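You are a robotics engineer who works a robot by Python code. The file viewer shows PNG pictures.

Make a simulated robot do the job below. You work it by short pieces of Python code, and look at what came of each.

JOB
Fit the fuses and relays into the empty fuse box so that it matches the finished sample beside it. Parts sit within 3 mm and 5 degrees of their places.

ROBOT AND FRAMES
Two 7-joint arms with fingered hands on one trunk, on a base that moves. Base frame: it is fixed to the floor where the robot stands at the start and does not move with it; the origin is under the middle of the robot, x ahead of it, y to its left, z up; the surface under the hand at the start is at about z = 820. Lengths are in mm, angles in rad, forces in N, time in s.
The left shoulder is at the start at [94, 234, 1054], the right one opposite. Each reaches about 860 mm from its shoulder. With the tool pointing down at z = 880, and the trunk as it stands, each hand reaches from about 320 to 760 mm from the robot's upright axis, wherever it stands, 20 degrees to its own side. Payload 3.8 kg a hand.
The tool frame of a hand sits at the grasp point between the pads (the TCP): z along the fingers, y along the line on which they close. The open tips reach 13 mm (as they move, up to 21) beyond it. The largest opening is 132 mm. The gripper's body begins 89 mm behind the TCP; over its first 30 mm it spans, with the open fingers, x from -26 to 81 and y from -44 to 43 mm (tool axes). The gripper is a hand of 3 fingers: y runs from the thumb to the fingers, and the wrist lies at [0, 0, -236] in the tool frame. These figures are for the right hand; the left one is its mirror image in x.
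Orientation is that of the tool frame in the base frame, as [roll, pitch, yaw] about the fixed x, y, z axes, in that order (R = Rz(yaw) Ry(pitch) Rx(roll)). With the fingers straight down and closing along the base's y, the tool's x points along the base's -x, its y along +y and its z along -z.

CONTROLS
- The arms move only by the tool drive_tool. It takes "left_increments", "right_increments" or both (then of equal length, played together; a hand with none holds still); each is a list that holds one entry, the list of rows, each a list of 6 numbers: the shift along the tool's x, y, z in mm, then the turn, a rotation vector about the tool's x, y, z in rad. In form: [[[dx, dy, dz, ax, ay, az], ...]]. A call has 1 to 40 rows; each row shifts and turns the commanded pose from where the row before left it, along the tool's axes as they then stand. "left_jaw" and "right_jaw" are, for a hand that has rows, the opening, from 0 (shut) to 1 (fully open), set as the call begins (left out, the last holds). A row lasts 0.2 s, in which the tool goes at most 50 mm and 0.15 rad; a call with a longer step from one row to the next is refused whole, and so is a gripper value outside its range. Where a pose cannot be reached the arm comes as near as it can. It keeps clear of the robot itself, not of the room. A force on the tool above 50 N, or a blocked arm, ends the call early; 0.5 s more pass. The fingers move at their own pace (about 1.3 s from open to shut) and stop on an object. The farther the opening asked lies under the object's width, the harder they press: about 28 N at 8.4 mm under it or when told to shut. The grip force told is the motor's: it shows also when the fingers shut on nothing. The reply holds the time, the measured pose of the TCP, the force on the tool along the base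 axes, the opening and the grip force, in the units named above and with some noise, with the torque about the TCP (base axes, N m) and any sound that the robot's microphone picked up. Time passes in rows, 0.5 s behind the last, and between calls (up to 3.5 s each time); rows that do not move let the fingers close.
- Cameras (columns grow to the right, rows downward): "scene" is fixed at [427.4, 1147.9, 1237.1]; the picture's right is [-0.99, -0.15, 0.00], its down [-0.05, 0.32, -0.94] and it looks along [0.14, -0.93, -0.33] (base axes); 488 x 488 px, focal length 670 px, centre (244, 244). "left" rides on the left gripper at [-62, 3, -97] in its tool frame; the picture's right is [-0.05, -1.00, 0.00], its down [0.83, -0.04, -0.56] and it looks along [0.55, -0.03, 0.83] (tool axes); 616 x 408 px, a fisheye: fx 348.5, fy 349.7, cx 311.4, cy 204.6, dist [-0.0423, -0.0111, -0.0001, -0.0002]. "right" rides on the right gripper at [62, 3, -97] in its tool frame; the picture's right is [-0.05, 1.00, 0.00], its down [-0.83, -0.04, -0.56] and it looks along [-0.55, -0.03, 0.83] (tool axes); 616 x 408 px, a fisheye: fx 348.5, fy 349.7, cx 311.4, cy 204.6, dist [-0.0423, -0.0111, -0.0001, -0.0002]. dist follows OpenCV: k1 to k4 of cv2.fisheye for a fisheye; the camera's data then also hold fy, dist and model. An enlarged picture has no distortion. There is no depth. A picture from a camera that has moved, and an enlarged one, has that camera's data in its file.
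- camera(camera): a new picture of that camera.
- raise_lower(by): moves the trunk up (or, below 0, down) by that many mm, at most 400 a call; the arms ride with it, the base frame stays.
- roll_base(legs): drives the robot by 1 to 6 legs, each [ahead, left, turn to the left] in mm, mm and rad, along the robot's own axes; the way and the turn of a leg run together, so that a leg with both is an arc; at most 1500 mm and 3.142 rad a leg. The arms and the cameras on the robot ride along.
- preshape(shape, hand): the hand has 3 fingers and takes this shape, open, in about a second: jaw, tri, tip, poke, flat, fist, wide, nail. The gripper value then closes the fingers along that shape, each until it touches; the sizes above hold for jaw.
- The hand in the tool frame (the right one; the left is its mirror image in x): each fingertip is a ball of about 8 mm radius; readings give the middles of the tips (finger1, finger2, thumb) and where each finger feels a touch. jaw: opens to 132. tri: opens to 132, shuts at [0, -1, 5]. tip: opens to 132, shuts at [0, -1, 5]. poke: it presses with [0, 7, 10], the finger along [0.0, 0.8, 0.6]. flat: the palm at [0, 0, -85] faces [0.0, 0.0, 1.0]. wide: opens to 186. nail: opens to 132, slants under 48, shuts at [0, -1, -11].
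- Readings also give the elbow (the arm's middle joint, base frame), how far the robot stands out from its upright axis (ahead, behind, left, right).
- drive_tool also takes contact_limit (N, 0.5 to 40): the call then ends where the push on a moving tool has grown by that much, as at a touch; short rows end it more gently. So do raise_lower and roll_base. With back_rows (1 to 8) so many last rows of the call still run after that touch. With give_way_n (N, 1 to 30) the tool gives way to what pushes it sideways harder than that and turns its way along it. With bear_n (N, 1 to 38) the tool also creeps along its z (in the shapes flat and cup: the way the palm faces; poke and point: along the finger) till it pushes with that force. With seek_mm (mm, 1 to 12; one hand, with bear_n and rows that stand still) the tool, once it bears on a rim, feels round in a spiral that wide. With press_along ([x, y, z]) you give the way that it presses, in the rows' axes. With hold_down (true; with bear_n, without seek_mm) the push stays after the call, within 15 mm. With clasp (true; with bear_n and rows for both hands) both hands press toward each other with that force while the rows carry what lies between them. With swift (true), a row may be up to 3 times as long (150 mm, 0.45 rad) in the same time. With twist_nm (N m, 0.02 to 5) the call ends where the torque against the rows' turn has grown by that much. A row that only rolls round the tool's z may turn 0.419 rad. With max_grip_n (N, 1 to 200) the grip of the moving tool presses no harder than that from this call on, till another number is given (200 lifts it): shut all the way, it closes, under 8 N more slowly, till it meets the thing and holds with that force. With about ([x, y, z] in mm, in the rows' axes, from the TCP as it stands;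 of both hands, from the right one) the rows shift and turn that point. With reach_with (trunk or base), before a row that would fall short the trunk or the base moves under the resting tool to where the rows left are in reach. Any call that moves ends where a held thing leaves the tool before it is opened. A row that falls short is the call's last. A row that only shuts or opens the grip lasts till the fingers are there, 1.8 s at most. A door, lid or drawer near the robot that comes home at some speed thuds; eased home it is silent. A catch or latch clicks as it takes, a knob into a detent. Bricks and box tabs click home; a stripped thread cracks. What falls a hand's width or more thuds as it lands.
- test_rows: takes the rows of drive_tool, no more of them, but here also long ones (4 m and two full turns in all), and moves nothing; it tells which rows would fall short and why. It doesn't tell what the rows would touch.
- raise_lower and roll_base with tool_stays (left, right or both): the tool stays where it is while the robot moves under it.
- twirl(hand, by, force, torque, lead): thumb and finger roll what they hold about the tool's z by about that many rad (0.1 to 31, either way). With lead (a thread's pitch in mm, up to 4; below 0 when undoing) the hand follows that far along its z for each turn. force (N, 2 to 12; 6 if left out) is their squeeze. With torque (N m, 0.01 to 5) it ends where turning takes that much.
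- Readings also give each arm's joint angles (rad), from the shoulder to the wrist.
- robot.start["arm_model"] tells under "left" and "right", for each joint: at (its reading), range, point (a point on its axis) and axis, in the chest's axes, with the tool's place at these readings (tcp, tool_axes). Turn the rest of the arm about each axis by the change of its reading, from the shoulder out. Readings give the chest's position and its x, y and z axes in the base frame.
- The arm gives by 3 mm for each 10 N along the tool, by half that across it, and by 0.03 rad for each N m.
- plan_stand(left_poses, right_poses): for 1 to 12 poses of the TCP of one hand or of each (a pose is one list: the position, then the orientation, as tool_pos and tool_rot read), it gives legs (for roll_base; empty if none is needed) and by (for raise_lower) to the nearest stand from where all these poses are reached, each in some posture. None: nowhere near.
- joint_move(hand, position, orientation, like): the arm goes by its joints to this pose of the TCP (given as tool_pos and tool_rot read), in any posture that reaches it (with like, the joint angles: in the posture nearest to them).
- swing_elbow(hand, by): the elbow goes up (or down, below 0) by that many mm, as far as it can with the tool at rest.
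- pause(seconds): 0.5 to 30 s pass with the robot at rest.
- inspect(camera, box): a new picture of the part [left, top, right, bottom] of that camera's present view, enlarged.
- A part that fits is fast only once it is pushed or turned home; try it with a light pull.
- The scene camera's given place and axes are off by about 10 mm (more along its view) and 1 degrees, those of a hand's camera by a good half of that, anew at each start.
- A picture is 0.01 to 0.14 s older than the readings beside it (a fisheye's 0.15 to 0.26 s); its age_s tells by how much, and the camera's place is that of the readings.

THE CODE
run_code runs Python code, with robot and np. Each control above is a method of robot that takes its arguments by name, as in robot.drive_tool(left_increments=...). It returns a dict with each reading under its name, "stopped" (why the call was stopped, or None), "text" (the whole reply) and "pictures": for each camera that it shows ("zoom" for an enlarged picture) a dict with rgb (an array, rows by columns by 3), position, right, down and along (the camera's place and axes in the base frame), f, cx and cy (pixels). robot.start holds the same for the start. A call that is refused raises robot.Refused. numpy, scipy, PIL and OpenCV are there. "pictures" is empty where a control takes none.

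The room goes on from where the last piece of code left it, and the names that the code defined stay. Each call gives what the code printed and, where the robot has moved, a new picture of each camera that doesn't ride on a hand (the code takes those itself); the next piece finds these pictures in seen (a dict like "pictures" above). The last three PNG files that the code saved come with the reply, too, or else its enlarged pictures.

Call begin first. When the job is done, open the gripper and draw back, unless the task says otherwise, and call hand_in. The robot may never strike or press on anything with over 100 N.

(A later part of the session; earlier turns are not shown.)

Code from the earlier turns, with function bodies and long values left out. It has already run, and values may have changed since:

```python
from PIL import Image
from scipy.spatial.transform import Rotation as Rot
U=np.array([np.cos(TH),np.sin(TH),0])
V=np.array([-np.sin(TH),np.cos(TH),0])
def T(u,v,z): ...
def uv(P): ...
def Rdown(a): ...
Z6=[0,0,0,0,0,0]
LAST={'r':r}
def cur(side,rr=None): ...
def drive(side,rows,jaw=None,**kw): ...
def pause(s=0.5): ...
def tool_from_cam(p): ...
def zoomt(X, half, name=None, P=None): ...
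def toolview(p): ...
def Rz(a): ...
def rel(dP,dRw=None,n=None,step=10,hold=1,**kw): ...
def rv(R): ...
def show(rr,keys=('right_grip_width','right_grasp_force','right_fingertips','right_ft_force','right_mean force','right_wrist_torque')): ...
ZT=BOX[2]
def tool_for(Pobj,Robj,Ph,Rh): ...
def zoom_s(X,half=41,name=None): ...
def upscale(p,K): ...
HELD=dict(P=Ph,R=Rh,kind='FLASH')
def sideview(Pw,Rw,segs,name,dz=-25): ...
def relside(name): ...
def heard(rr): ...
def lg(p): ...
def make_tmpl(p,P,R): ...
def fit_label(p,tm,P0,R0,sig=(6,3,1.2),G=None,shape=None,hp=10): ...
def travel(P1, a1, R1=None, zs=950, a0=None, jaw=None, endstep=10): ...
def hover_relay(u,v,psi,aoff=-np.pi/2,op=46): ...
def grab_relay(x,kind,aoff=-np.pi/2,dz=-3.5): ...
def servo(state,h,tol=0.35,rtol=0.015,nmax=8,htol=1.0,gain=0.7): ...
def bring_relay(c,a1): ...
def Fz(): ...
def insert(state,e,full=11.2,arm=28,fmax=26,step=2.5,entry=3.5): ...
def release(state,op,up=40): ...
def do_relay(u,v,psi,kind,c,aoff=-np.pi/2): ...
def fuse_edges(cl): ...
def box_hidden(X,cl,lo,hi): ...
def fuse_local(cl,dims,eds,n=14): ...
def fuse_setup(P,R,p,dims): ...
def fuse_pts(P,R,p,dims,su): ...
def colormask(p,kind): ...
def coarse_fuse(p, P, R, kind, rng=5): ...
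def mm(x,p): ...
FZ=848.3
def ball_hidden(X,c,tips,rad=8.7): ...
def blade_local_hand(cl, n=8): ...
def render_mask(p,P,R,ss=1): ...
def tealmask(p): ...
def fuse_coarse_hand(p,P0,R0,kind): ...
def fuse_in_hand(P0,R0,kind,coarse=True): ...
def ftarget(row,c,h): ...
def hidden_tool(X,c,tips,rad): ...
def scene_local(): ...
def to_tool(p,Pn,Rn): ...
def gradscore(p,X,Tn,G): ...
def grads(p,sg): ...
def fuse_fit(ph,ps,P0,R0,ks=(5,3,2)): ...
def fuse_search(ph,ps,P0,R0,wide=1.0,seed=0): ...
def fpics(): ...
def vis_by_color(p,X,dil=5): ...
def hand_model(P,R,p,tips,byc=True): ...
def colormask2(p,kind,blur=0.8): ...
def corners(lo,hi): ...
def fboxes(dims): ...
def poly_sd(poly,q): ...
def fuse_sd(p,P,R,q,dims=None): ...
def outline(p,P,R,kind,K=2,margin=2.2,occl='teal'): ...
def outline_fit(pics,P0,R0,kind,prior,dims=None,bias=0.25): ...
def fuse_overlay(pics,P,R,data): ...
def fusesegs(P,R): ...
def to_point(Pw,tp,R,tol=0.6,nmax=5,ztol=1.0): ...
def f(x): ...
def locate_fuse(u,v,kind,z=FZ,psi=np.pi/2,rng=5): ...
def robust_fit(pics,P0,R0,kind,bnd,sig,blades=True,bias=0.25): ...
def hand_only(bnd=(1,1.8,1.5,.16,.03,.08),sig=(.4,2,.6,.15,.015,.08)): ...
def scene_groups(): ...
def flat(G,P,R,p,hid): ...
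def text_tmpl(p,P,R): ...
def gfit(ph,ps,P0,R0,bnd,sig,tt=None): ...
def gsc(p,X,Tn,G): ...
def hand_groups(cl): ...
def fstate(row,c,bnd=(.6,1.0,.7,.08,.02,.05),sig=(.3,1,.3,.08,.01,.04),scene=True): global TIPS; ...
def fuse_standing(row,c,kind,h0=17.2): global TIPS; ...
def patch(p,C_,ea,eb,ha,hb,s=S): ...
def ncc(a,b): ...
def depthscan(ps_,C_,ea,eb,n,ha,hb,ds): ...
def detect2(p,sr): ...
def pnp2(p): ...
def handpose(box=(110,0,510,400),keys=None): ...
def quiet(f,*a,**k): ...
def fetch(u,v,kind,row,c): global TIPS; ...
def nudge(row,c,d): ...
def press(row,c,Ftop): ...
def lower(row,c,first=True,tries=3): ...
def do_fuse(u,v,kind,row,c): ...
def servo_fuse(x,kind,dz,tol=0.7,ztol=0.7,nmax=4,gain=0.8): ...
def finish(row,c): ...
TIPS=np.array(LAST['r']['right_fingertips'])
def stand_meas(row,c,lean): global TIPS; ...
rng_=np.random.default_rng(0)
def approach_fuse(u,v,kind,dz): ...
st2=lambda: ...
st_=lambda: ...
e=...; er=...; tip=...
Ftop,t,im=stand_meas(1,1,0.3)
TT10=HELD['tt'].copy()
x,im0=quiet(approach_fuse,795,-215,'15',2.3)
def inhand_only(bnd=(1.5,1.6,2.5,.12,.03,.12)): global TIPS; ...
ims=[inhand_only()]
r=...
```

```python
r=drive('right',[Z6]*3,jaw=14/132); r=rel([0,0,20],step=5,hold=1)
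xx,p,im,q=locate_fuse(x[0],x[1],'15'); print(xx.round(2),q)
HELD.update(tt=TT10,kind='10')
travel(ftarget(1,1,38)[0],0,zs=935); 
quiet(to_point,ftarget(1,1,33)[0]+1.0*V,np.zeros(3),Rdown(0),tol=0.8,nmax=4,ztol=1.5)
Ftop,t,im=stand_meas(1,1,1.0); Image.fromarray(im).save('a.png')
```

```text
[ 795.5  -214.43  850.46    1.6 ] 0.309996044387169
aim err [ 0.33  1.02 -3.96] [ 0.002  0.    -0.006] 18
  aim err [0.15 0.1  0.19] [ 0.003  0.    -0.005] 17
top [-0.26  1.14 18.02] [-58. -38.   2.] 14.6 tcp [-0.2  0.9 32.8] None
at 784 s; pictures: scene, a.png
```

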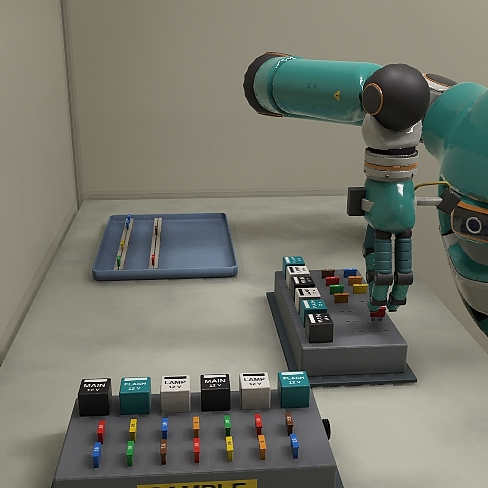

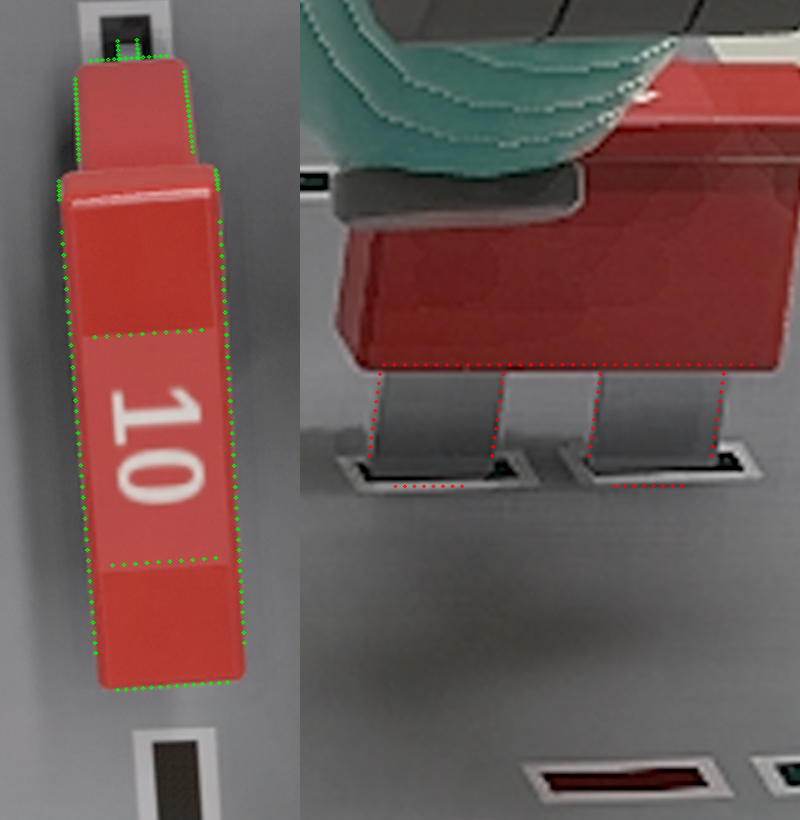

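```python
Pg=Ftop+0.6*U-0.1*V+[0,0,1.8]
for i in range(30):
    Pn,Rn,q=handpose(); e=Pg-Pn
    if abs(e@U)<0.22 and abs(e@V)<0.6 and abs(e[2])<0.8: break
    d=e*(1 if np.linalg.norm(e)>3 else 0.55)
    if np.linalg.norm(d)<0.35: d=d+rng_.normal(0,0.2,3)
    rel(d,step=3,hold=2)
print(i,uv(e).round(2)); Ftop,t,im=stand_meas(1,1,1.0)
assert abs(e@U)<0.35
r=drive('right',[Z6]*3,jaw=0,max_grip_n=5); r=rel([0,0,8],step=3,hold=2); show(r)
HELD.update(P=np.array([0.5,0.4,-0.5]),R=Rot.from_rotvec([0.06,0,0]).as_matrix()@HELD['R0'])
e,er,tip,Pn=fstate(1,3,(1.8,1.5,2.5,.14,.07,.14),(1,1,1.5,.1,.04,.1)); Image.fromarray(HELD['im']).save('a.png')
```

```text
18 [0.11 0.26 0.65]
top [-0.76  1.21 18.91] [-54. -62.   3.] 12.1 tcp [ 0.2  0.8 19.2] None
{'grip_width': 0.2, 'grasp_force': 3.1, 'fingertips': [[12.0, 8.0, 6.1], [-12.2, 8.0, 5.0], [-0.7, -10.5, 4.6]], 'ft_force': [-0.4, 0.3, -0.1], 'mean force': [0.09, 0.01, -0.11], 'wrist_torque': [0.03, -0.03, -0.01]} ['right_touch: [[7.0, 2.7, 3.8], [-10.5, 2.5, 3.9], [0.2, -2.8, 2.9]]']
  tip err [ 1.48 55.88  8.39] rot [-43. -57. -26.] inhand [ 0.  -0.3  0.1] [ 41. -57.  28.] 10.3 n 14 F [ 0.09  0.01 -0.11]
at 800 s; pictures: scene, a.png
```

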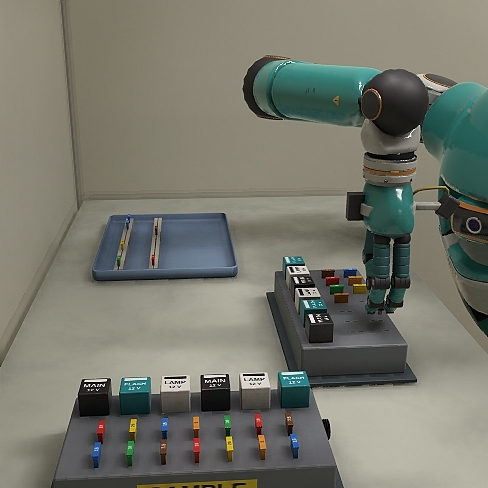

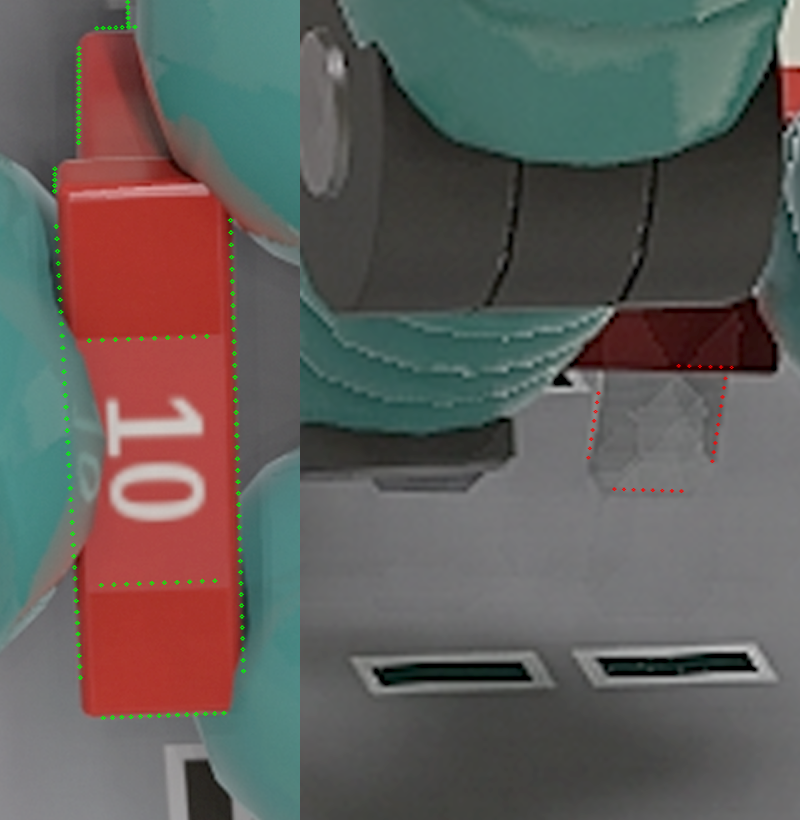

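```python
def hyaw(): return rv(HELD['R']@HELD['R0'].T)[2]
def lower(row,c,first=True,tries=4):
    def st_():
        o=fstate(row,c,(.9,1.0,.9,.1,.04,.07),(.5,1,.5,.1,.02,.06)); assert abs(hyaw())<0.3,'twisting'; return o
    def st2():
        o=fstate(row,c,(1,1.0,2,.14,.06,.09),(.5,1,1,.1,.03,.06)); assert abs(hyaw())<0.3,'twisting'; return o
    if first: quiet(servo,st_,5,tol=1.0,nmax=3,rtol=0.05,htol=1.5)
    for k in range(tries):
        ok,e=quiet(servo,st_,1.3,tol=0.45,nmax=10,rtol=0.075,htol=0.9); im=HELD['im']
        assert abs(e@V)<0.9 and abs(e@U)<1.1
        r=rel(-e*[0.4,0.4,0]+[0,0,-(e[2]+1.3)],step=0.8,hold=1,contact_limit=2.2)
        e,er,tip,Pn=st2()
        for j in range(4):
            if (abs(e@V)>0.65 and e[2]<0.3) or abs(e@U)>1.7 or Pn[2]-ZT<14.6: break
            if e[2]<-0.72 and abs(e@U)<0.85 and (Fz()[2]>1.0 or e[2]<-0.85): break
            if abs(e@U)>0.85: d=-0.9*(e@U)*U+[0,0,0.4 if Fz()[2]>1 else 0]
            else: d=-0.5*(e@U)*U-0.5*(e@V)*V+[0,0,-0.9 if Fz()[2]<1.8 else -0.2]
            lean=np.cross(er,[0,0,11.]); d=d-0.4*(lean@V)*V*(abs(er@U)>0.04)
            r=rel(d,step=0.7,hold=2); e,er,tip,Pn=st2()
        print('tcp',round(Pn[2]-ZT,1),heard(r))
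        Image.fromarray(np.hstack([im,HELD['im']])).save('b.png')
        if e[2]<-0.55 and abs(e@V)<0.5 and abs(e@U)<0.95 and abs(er@U)<0.09 and abs(er@V)<0.07: return True
        if k<tries-1: rel([0,0,2.4],step=1.3,hold=2)
    return False
dr=-er; r=rel([0,0,8],step=4,hold=0); r=rel(-e*[1,1,0]-np.cross(dr,tip-Pn),dr,step=12,hold=2)
if lower(1,3): finish(1,3)
else: print('NOT IN')
```

```text
tip err [-0.09 -1.51 13.85] rot [-5. 16. -6.] inhand [-1.1 -0.5  1.2] [ 41. -38.  28.] 11.3 n 13 F [ 0.42 -0.31 -0.23]
  tip err [ 0.82 -0.14  5.51] rot [-24.  26. -10.] inhand [-1.5 -0.5  1.9] [ 57. -27.  33.] 9.3 n 13 F [-0.02  0.21  0.14]
  tip err [ 0.34 -0.76  2.35] rot [40. 20. 10.] inhand [-0.6  0.  -0.6] [106. -15.  54.] 11.6 n 13 F [ 0.18 -0.2  -0.42]
  tip err [ 0.17 -0.1   0.56] rot [14. -2. -1.] inhand [-0.7  0.1 -0.6] [133. -36.  63.] 11.7 n 12 F [0.25 0.41 0.56]
  tip err [ 0.01 -0.05 -0.58] rot [-16.   1.  -2.] inhand [-0.7  0.3 -1.4] [163. -33.  65.] 12.1 n 11 F [ 0.2 -0.3  1.3]
  tip err [ 0.01  0.59 -0.72] rot [65. 11.  1.] inhand [-1.1  0.5 -1.9] [ 81. -25.  62.] 11.2 n 13 F [ 0.02 -0.31  2.3 ]
tcp 16.1 []
tip err [-0.04  0.27  0.76] rot [ 39.   9. -12.] inhand [-1.3  0.4 -1.3] [108. -27.  76.] 11.7 n 13 F [ 0.16  0.11 -0.08]
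  tip err [ 0.14  0.17 -0.35] rot [-11.  14. -10.] inhand [-1.3  0.6 -1.7] [157. -20.  75.] 11.5 n 11 F [ 0.1 -0.2  1.7]
  tip err [ 0.13  0.25 -0.62] rot [-42.   7.  -8.] inhand [-1.3  0.8 -2.2] [188. -26.  73.] 11.2 n 11 F [ 0.26 -0.85  2.1 ]
  tip err [ 0.09  0.17 -0.68] rot [-42.   6. -12.] inhand [-1.4  0.9 -2.3] [188. -27.  78.] 11.2 n 11 F [ 0.14 -0.38  2.55]
  tip err [ 0.06  0.12 -0.73] rot [-34.   5.  -8.] inhand [-1.4  1.  -2.4] [181. -28.  73.] 11.2 n 11 F [ 0.3  -0.9   2.93]
tcp 15.6 []
[[11.6, 11.1, 5.0], [-12.0, 12.2, 4.8], [-0.5, -13.3, 2.6]] [None, None, [-3.8, -18.1, 9.5]] [-0.12  0.    1.2 ] []
standing top [ 0.27  1.08 18.24] [-58.  -3.  -2.] 15.2
aim err [-0.09 25.17  2.65] [-0.134 -0.067 -0.067] 15
  aim err [1.06 1.3  0.56] [-0.001  0.002  0.001] 16
aim err [ 1.06  1.3  -4.44] [-0.001  0.002  0.001] 16
  aim err [-0.68  0.15 -0.8 ] [-0.     0.002  0.001] 16
  nail [ 1.79  1.35 17.32] [ 0.6 -0.3  2. ] [0.1, -26.0, 13.7] []
  nail [ 0.67  1.18 11.03] [ 3.16 -0.04 14.21] [-1.8, -26.5, 14.3] ['heard: snap']
snap True
at 829 s; pictures: scene, b.png, c.png
```

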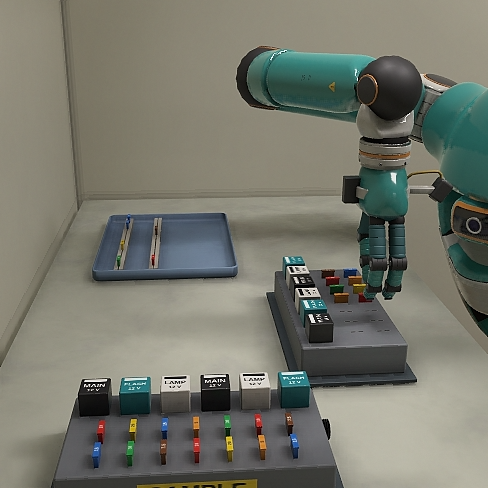

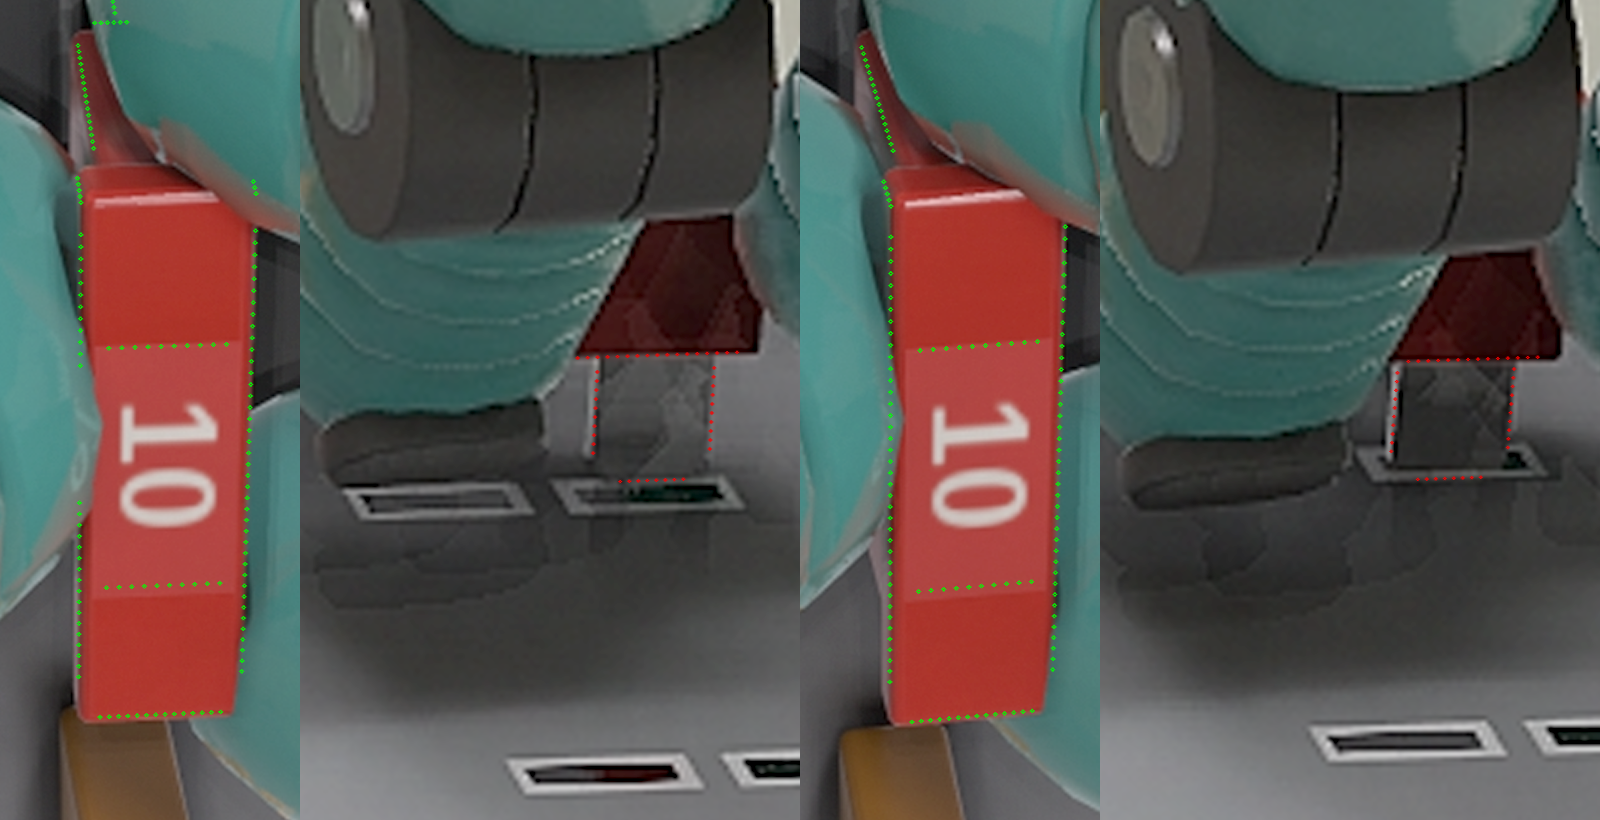

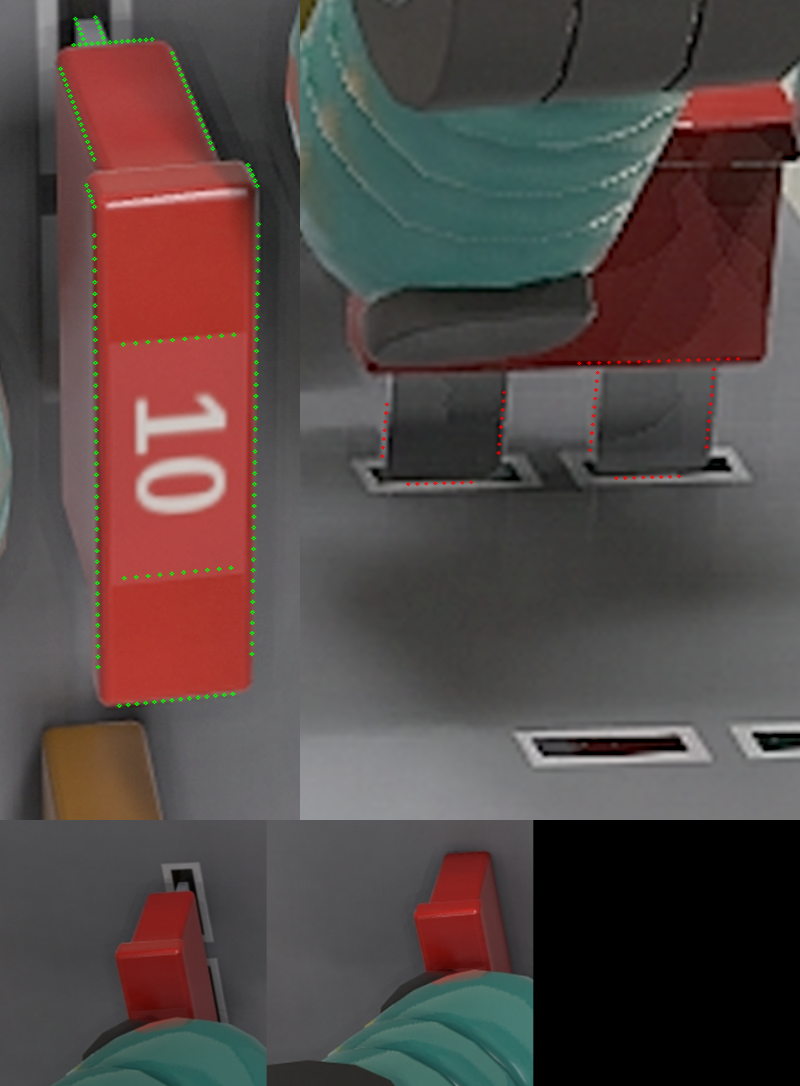

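```python
def approach_fuse(u,v,kind,dz,z0=848.3,xoff=0.1):
    global FZ
    FZ=z0
    travel(T(u,v,878),np.pi/2,zs=935,jaw=14/132,endstep=15)
    x=np.array([u,v,FZ,np.pi/2])
    for i in range(40):
        x,p,im,q=locate_fuse(x[0],x[1],kind,z=FZ); P,R=tool_from_cam(p); Rg=Rdown(x[3]); 
        if i==0: print('first',x.round(2),round(q,2)); high=True
        Pg=T(x[0],x[1],x[2]+(16 if high else dz))+Rg@np.array([xoff,0.1,0])
        e=Pg-P; er=rv(Rg@R.T); assert q<0.9 and abs(x[2]-FZ)<3.5
        if high:
            if np.linalg.norm(e[:2])<1.5 and abs(e[2])<3: high=False; e=e+[0,0,dz-16]
        else:
            tl=0.2 if i<24 else 0.28
            if abs(e@U)<0.9 and abs(e@V)<tl and -0.6<e[2]<0.9 and np.linalg.norm(er)<0.02: break
        d=e*(1 if np.linalg.norm(e)>3 else 0.55)
        if np.linalg.norm(d)<0.35: d=d+rng_.normal(0,0.2,3)
        rel(d,er if np.linalg.norm(er)>0.014 else None,step=5,hold=2)
    print('tries',i,'err',uv(e).round(2),x.round(2))
    assert abs(e@V)<0.3 and abs(e@U)<1.2 and abs(e[2])<1.2
    Pt_,Rt0=tool_from_cam(p); HELD.update(P=Rt0.T@(T(*x[:3])-Pt_),R=Rt0.T@Rz(x[3]),kind=kind); HELD['R0']=Rdown(0).T@Rz(0); print(HELD['P'].round(2))
    HELD['tt']=text_tmpl(p,T(*x[:3]),Rz(x[3]))
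    return x,im
def fetch(u,v,kind,row,c,z0=848.3):
    global TIPS
    x,im0=approach_fuse(u,v,kind,2.0,z0)
    r=drive('right',[Z6]*3,jaw=0,max_grip_n=5)
    r=rel([0,0,10],step=2.5,hold=0); r=rel([0,0,20],step=10,hold=1); print(r['right_grip_width'],r['right_grasp_force'],r.get('right_touch'),heard(r))
    TIPS=np.array(r['right_fingertips']); ph=toolview(zoomt(cur('right')[0]+[0,0,-6],52))
    P,R,s_,im1=gfit(ph,None,np.array([0.4,0.4,-0.2]),Rot.from_rotvec([0.06,0.0,0]).as_matrix()@HELD['R0'],(1.8,1.6,2.2,.14,.04,.16),(.6,2,1.5,.1,.02,.1),HELD['tt'])
    print('lifted',P.round(1),(rv(R@HELD['R0'].T)*1000).round(0),round(s_,1)); HELD.update(P=P,R=R); Image.fromarray(im1).save('a.png')
    assert s_>6.5
    Pg,Rg=tool_for(*ftarget(row,c,18.75+14),P,R)
    r=travel(Pg,0,Rg,zs=935,endstep=10); print(heard(r))
    fstate(row,c,(1.5,1.2,2.0,.1,.05,.12),(1,1,1.5,.1,.03,.1)); Image.fromarray(np.hstack([im1,HELD['im']])).save('a.png')
def do_fuse(u,v,kind,row,c,z0=848.3):
    fetch(u,v,kind,row,c,z0)
    if lower(row,c): finish(row,c)
    else: print('NOT IN')
do_fuse(795.5,-214.5,'15',0,2,850.3)
```

```text
first [ 795.44 -215.27  848.22    1.6 ] 0.17
tries 39 err [ 0.97 -0.51 -0.29] [ 794.96 -214.86  847.78    1.6 ]
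Traceback (most recent call last):
  File "code90", line 41, in <module>
    do_fuse(795.5,-214.5,'15',0,2,850.3)
    ~~~~~~~^^^^^^^^^^^^^^^^^^^^^^^^^^^^^
  File "code90", line 38, in do_fuse
    fetch(u,v,kind,row,c,z0)
    ~~~~~^^^^^^^^^^^^^^^^^^^
  File "code90", line 27, in fetch
    x,im0=approach_fuse(u,v,kind,2.0,z0)
          ~~~~~~~~~~~~~^^^^^^^^^^^^^^^^^
  File "code90", line 21, in approach_fuse
    assert abs(e@V)<0.3 and abs(e@U)<1.2 and abs(e[2])<1.2
           ^^^^^^^^^^^^^^^^^^^^^^^^^^^^^^^^^^^^^^^^^^^^^^^
AssertionError
at 864 s; pictures: scene, 1939_zoom.png, 1941_zoom.png, 1943_zoom.png
```

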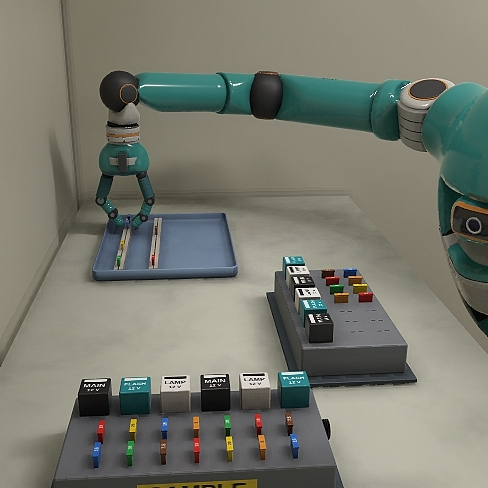

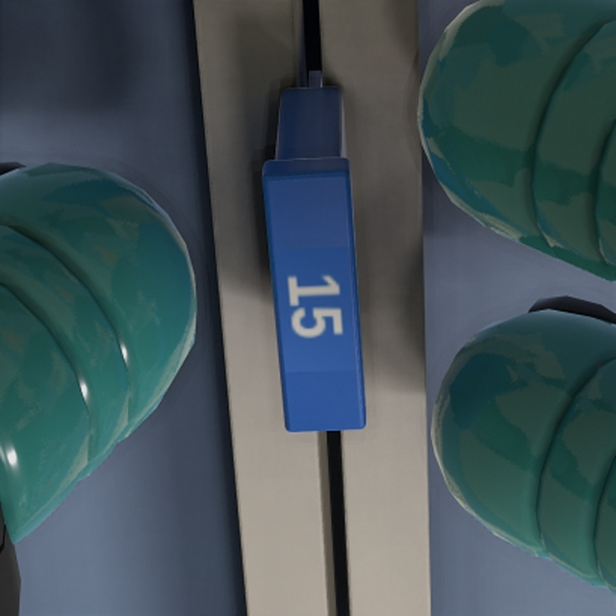

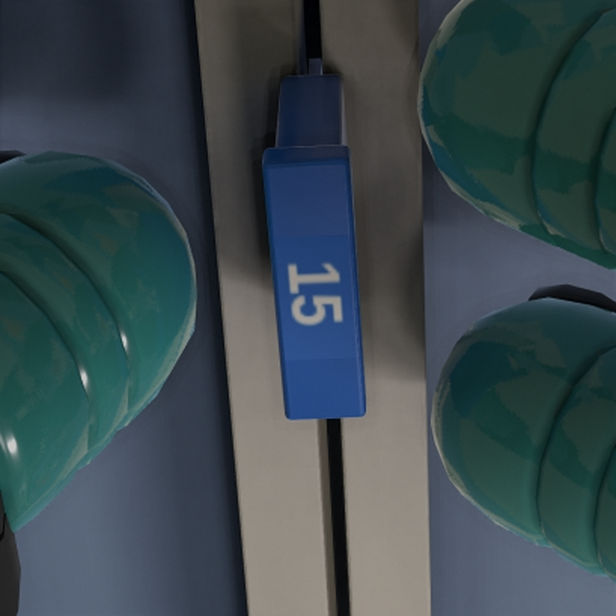

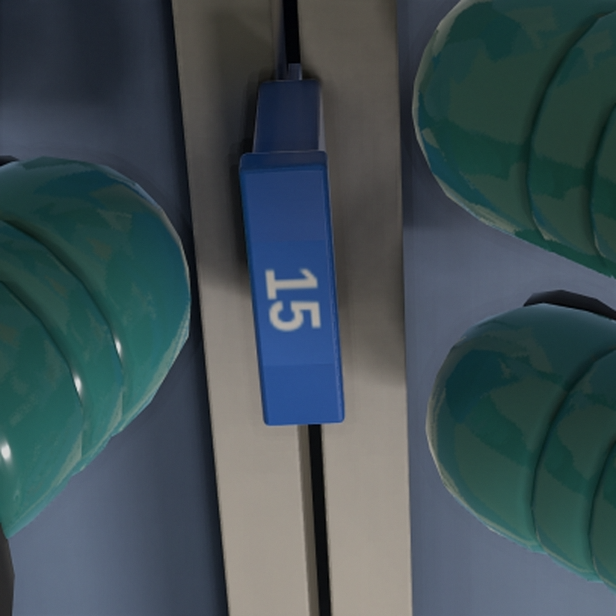

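```python
def approach_fuse(u,v,kind,dz,z0=848.3,xoff=0.1):
    global FZ
    FZ=z0
    if np.linalg.norm(cur('right')[0]-T(u,v,850))>15: travel(T(u,v,878),np.pi/2,zs=935,jaw=14/132,endstep=15); high=True
    else: high=False
    x=np.array([u,v,FZ,np.pi/2]); log=[]
    for i in range(45):
        x,p,im,q=locate_fuse(x[0],x[1],kind,z=FZ); P,R=tool_from_cam(p); Rg=Rdown(x[3])
        Pg=T(x[0],x[1],x[2]+(16 if high else dz))+Rg@np.array([xoff,0.1,0])
        e=Pg-P; er=rv(Rg@R.T); assert q<0.9 and abs(x[2]-FZ)<3.5; log.append(tuple(float(a) for a in uv(e).round(1)))
        if high:
            if np.linalg.norm(e[:2])<1.5 and abs(e[2])<3: high=False; e=e+[0,0,dz-16]
        else:
            tl=0.22 if i<20 else 0.3
            if abs(e@U)<1.0 and abs(e@V)<tl and -0.65<e[2]<0.95 and np.linalg.norm(er)<0.022: break
        d=e*(1 if np.linalg.norm(e)>3 else 0.55)
        dr=er*(np.linalg.norm(er)>0.012)+(rng_.normal(0,0.003,3) if i>4 else 0)
        rel(d,dr,step=5,hold=2)
    print('tries',i,log[-8:],x.round(2))
    assert abs(e@V)<0.31 and abs(e@U)<1.2 and abs(e[2])<1.2
    Pt_,Rt0=tool_from_cam(p); HELD.update(P=Rt0.T@(T(*x[:3])-Pt_),R=Rt0.T@Rz(x[3]),kind=kind); HELD['R0']=Rdown(0).T@Rz(0); print(HELD['P'].round(2))
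    HELD['tt']=text_tmpl(p,T(*x[:3]),Rz(x[3]))
    return x,im
do_fuse(795.2,-215,'15',0,2)
```

```text
tries 5 [(0.0, 0.6, 0.1), (-0.0, -0.4, -0.2), (-0.0, -0.4, -0.2), (1.1, 0.8, 0.7), (-0.0, -0.5, -0.3), (-0.0, -0.2, 0.7)] [ 794.93 -214.83  847.19    1.6 ]
[ 0.11 -0.07  1.32]
0.0 5.1 [[9.7, 1.7, 4.0], [-9.0, 3.8, 3.0], [-0.3, -0.9, 3.6]] []
lifted [ 0.6  0.6 -0.5] [ 69.  -9. -69.] 10.1
[]
  tip err [-4.21  0.51 14.21] rot [  6.  18. -19.] inhand [ 0.7  0.6 -1.4] [ 67.   5. -42.] 11.7 n 11 F [-0.12 -0.17  0.1 ]
  tip err [ 1.57 -1.22  4.34] rot [ -1.  20. -18.] inhand [ 0.7  0.6 -1.3] [ 73.   7. -43.] 11.6 n 11 F [-0.01  0.29 -0.69]
  tip err [0.46 0.   5.41] rot [  8.  19. -16.] inhand [ 0.6  0.6 -1.3] [ 64.   7. -45.] 11.5 n 11 F [0.32 0.54 0.43]
  tip err [ 0.17 -0.29  1.61] rot [ -60.  -81. -102.] inhand [ 0.9  0.5 -1.7] [ 88. -54.  39.] 11.9 n 12 F [-0.35 -0.13 -0.26]
  tip err [ 0.06 -0.12  1.1 ] rot [ 27. -23.  -4.] inhand [ 1.1  0.5 -1.7] [ 62. -78.  42.] 11.6 n 12 F [0.16 0.42 0.23]
  tip err [-0.08 -0.05  0.12] rot [ 70. -19.   8.] inhand [ 1.1  0.4 -2. ] [ 18. -73.  28.] 11.7 n 12 F [ 0.5 -0.1  1.4]
  tip err [ 0.05  0.03 -0.28] rot [ 37. -13.  13.] inhand [ 1.   0.4 -2.2] [ 50. -66.  24.] 11.8 n 12 F [-0.26  0.25  1.44]
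  tip err [-0.08 -0.12 -0.3 ] rot [ 32. -12.  10.] inhand [ 0.8  0.3 -2.8] [ 56. -64.  27.] 10.4 n 12 F [ 0.42 -0.61  1.51]
  tip err [-0.27 -0.25 -0.96] rot [25.  0.  3.] inhand [ 0.8  0.5 -3.2] [ 63. -53.  34.] 11.0 n 12 F [-0.11 -0.57  2.7 ]
tcp 14.6 []
[[10.9, 11.6, 5.6], [-11.9, 9.9, 4.4], [0.2, -12.0, 4.3]] [None, None, [-4.9, -13.7, 14.1]] [-0.08 -0.03  1.82] []
standing top [-0.55  0.72 17.95] [-11. -27.   9.] 13.4
aim err [-1.02 25.21  0.46] [-0.071 -0.072 -0.042] 12
  aim err [1.54 0.12 0.33] [-0.001 -0.003 -0.002] 12
  aim err [-1.14 -0.71  0.12] [-0.003 -0.003 -0.002] 13
  aim err [-0.17 -0.11  0.46] [-0.003 -0.003 -0.002] 13
STOP: stopped in row 5 (right hand): the force on the tool changed by as much as was asked; the commanded pose now lies on the row's line, as far along as the tool got
  nail [-0.06 -0.66 17.3 ] [ 0.4 -0.1  0.1] 0 []
STOP: stopped in row 10 (right hand): the force on the tool changed by as much as was asked; the commanded pose now lies on the row's line, as far along as the tool got
  nail [-0.32  1.21 15.95] [-0.3 -0.1  4.3] [-1.0, -32.5, 16.1] []
  nail [-0.78  0.37 14.53] [0.81 0.15 5.03] [-3.9, -26.2, 13.8] []
  nail [ 0.02 -0.86 12.75] [-0.86 -0.65  7.68] [-1.8, -26.9, 14.0] []
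  nail [-0.12  0.32 11.5 ] [ 0.13 -1.12  6.54] [-0.9, -27.4, 14.4] ['heard: snap']
snap True
at 904 s; pictures: scene, a.png, b.png, c.png
```

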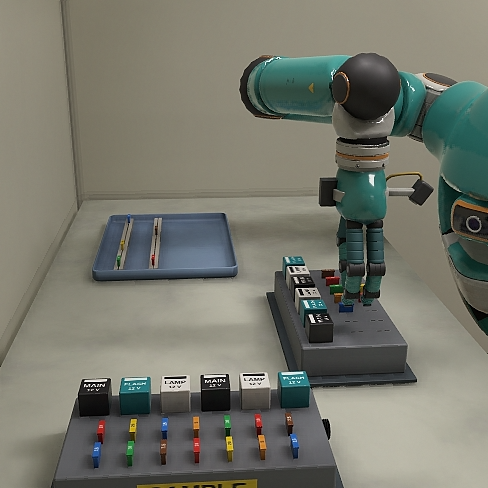

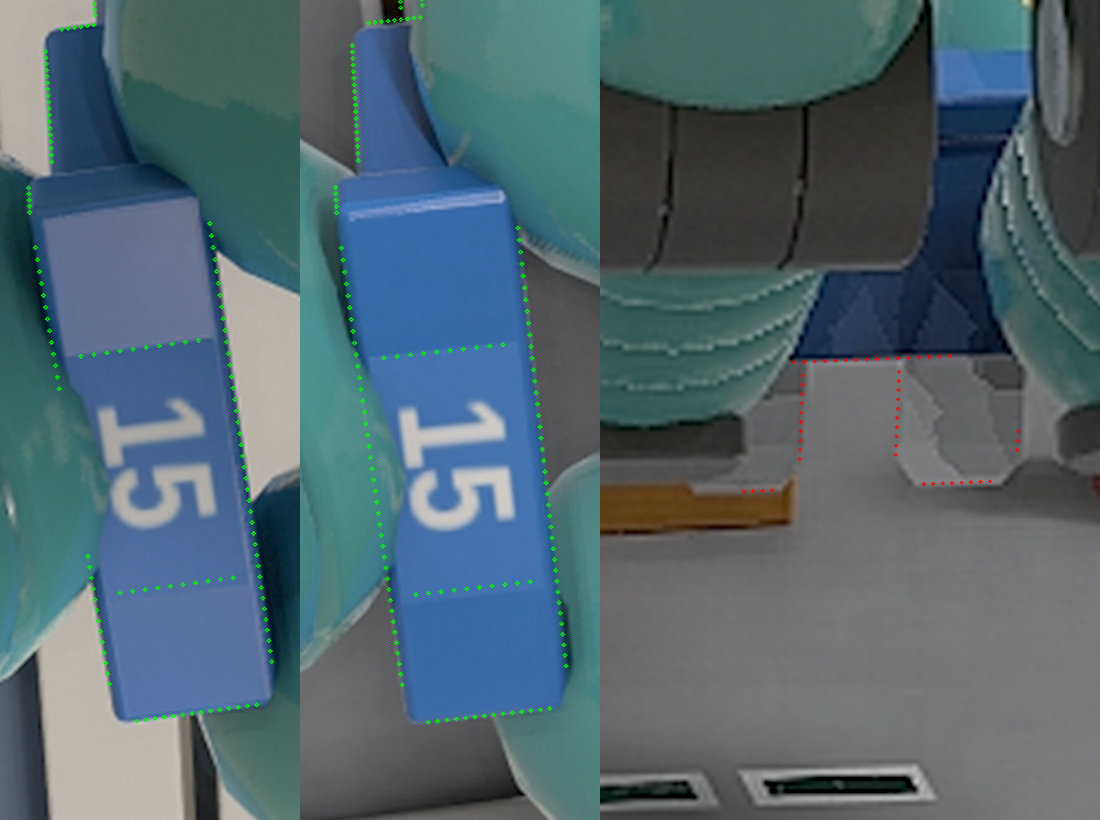

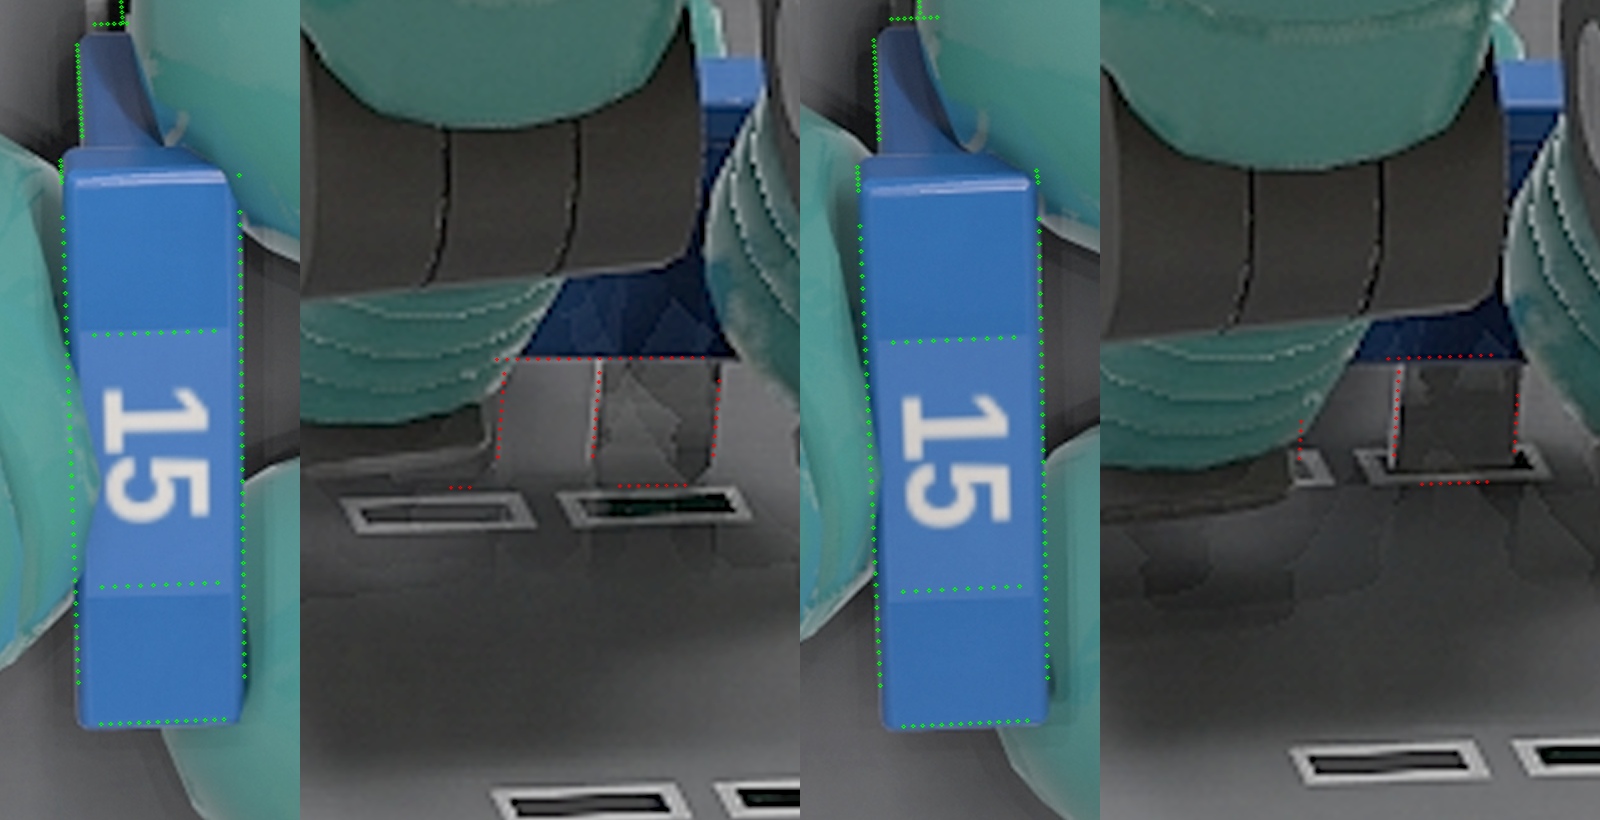

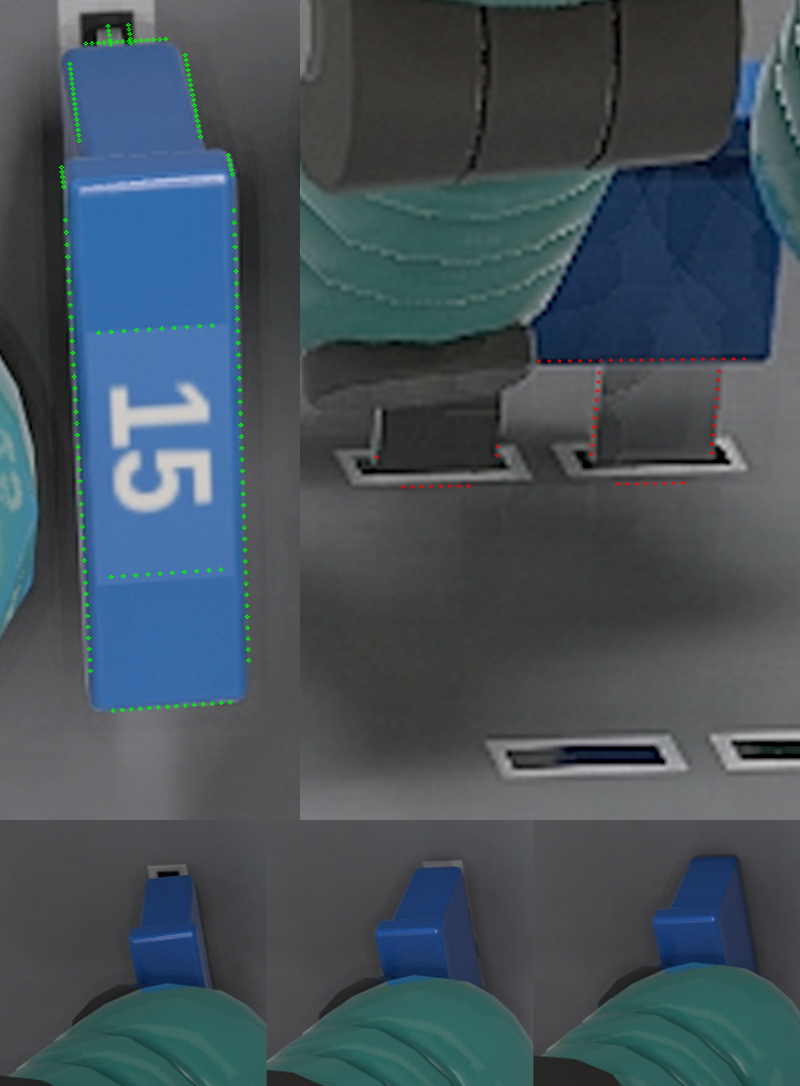

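```python
_press=press
def press(row,c,Ftop):
    Pn,Rn,q=handpose(); rel([0,0,max(0,Ftop[2]+21-Pn[2])],step=6,hold=0)
    drive('right',[Z6]*2,jaw=30/132,max_grip_n=200)
    return _press(row,c,Ftop)
do_fuse(739.5,-176.5,'7.5',1,2)
```

```text
tries 9 [(-0.2, -0.9, -0.0), (-0.2, -1.1, 0.6), (-0.9, 0.9, -0.5), (-0.6, 0.7, 0.2), (0.5, 0.2, 0.6), (-0.7, 0.6, -0.8), (0.4, -0.7, -0.6), (-0.1, -0.2, -0.5)] [ 740.49 -176.46  847.8     1.58]
[ 0.06 -0.04  2.53]
0.7 4.9 [[8.8, 4.5, 3.1], [-9.1, 3.3, 3.8], [-0.9, -1.6, 2.9]] []
lifted [0.5 0.4 0.7] [25.  4. 42.] 10.2
[]
  tip err [-2.74 -2.14 16.75] rot [-35. -32. -37.] inhand [ 0.6  0.3 -0.6] [ 65. -31.  84.] 11.7 n 12 F [-0.27 -0.17 -0.01]
tip err [-2.71 -2.1  16.74] rot [-34. -34. -34.] inhand [ 0.6  0.3 -0.6] [ 63. -33.  81.] 11.7 n 12 F [-0.27 -0.17 -0.01]
  tip err [ 0.23 -0.18  5.39] rot [-2. 20. 28.] inhand [ 0.5  0.2 -0.7] [ 61. -13.  55.] 11.7 n 12 F [ 0.4  -0.15  0.1 ]
tip err [ 0.31 -0.14  5.51] rot [-0. 12. 25.] inhand [ 0.6  0.2 -0.8] [ 59. -21.  58.] 11.8 n 12 F [ 0.4  -0.15  0.1 ]
  tip err [ 0.37 -0.08  1.95] rot [ 8. 23. 20.] inhand [ 0.5  0.2 -0.7] [ 53. -13.  63.] 11.4 n 10 F [ 0.38 -0.48  0.  ]
  tip err [ 0.31  0.09 -0.35] rot [-58.  34.  10.] inhand [ 0.2  1.  -1.5] [118.   2.  74.] 10.7 n 10 F [-0.7  0.2  1.6]
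  tip err [ 0.31 -0.04 -1.06] rot [-86.  44.   4.] inhand [ 0.1  1.4 -2.1] [146.  12.  82.] 10.5 n 10 F [-0.28  0.36  2.8 ]
tcp 15.4 []
[[11.9, 13.4, 4.8], [-11.7, 11.9, 6.1], [-1.0, -12.7, 4.3]] None [-0.15  0.44  1.07] []
standing top [ 1.05  1.26 17.75] [-64.  39.  -1.] 13.3
aim err [-1.17 27.45  1.36] [-0.052 -0.049 -0.088] 11
  aim err [-0.92  0.19 -1.37] [ 0.004 -0.     0.005] 17
aim err [-0.92  0.19 -6.37] [ 0.004 -0.     0.005] 17
  aim err [0.64 0.52 0.38] [0.003 0.002 0.006] 16
STOP: stopped in row 5 (right hand): the force on the tool changed by as much as was asked; the commanded pose now lies on the row's line, as far along as the tool got
  nail [-0.08  1.52 16.87] [ 0.3 -0.3  2.6] [0.7, -27.2, 15.3] []
  nail [ 0.11 -0.28 11.18] [-0.1  -0.38 13.92] [0.0, -26.2, 14.3] ['heard: snap']
snap True
at 944 s; pictures: scene, a.png, b.png, c.png
```

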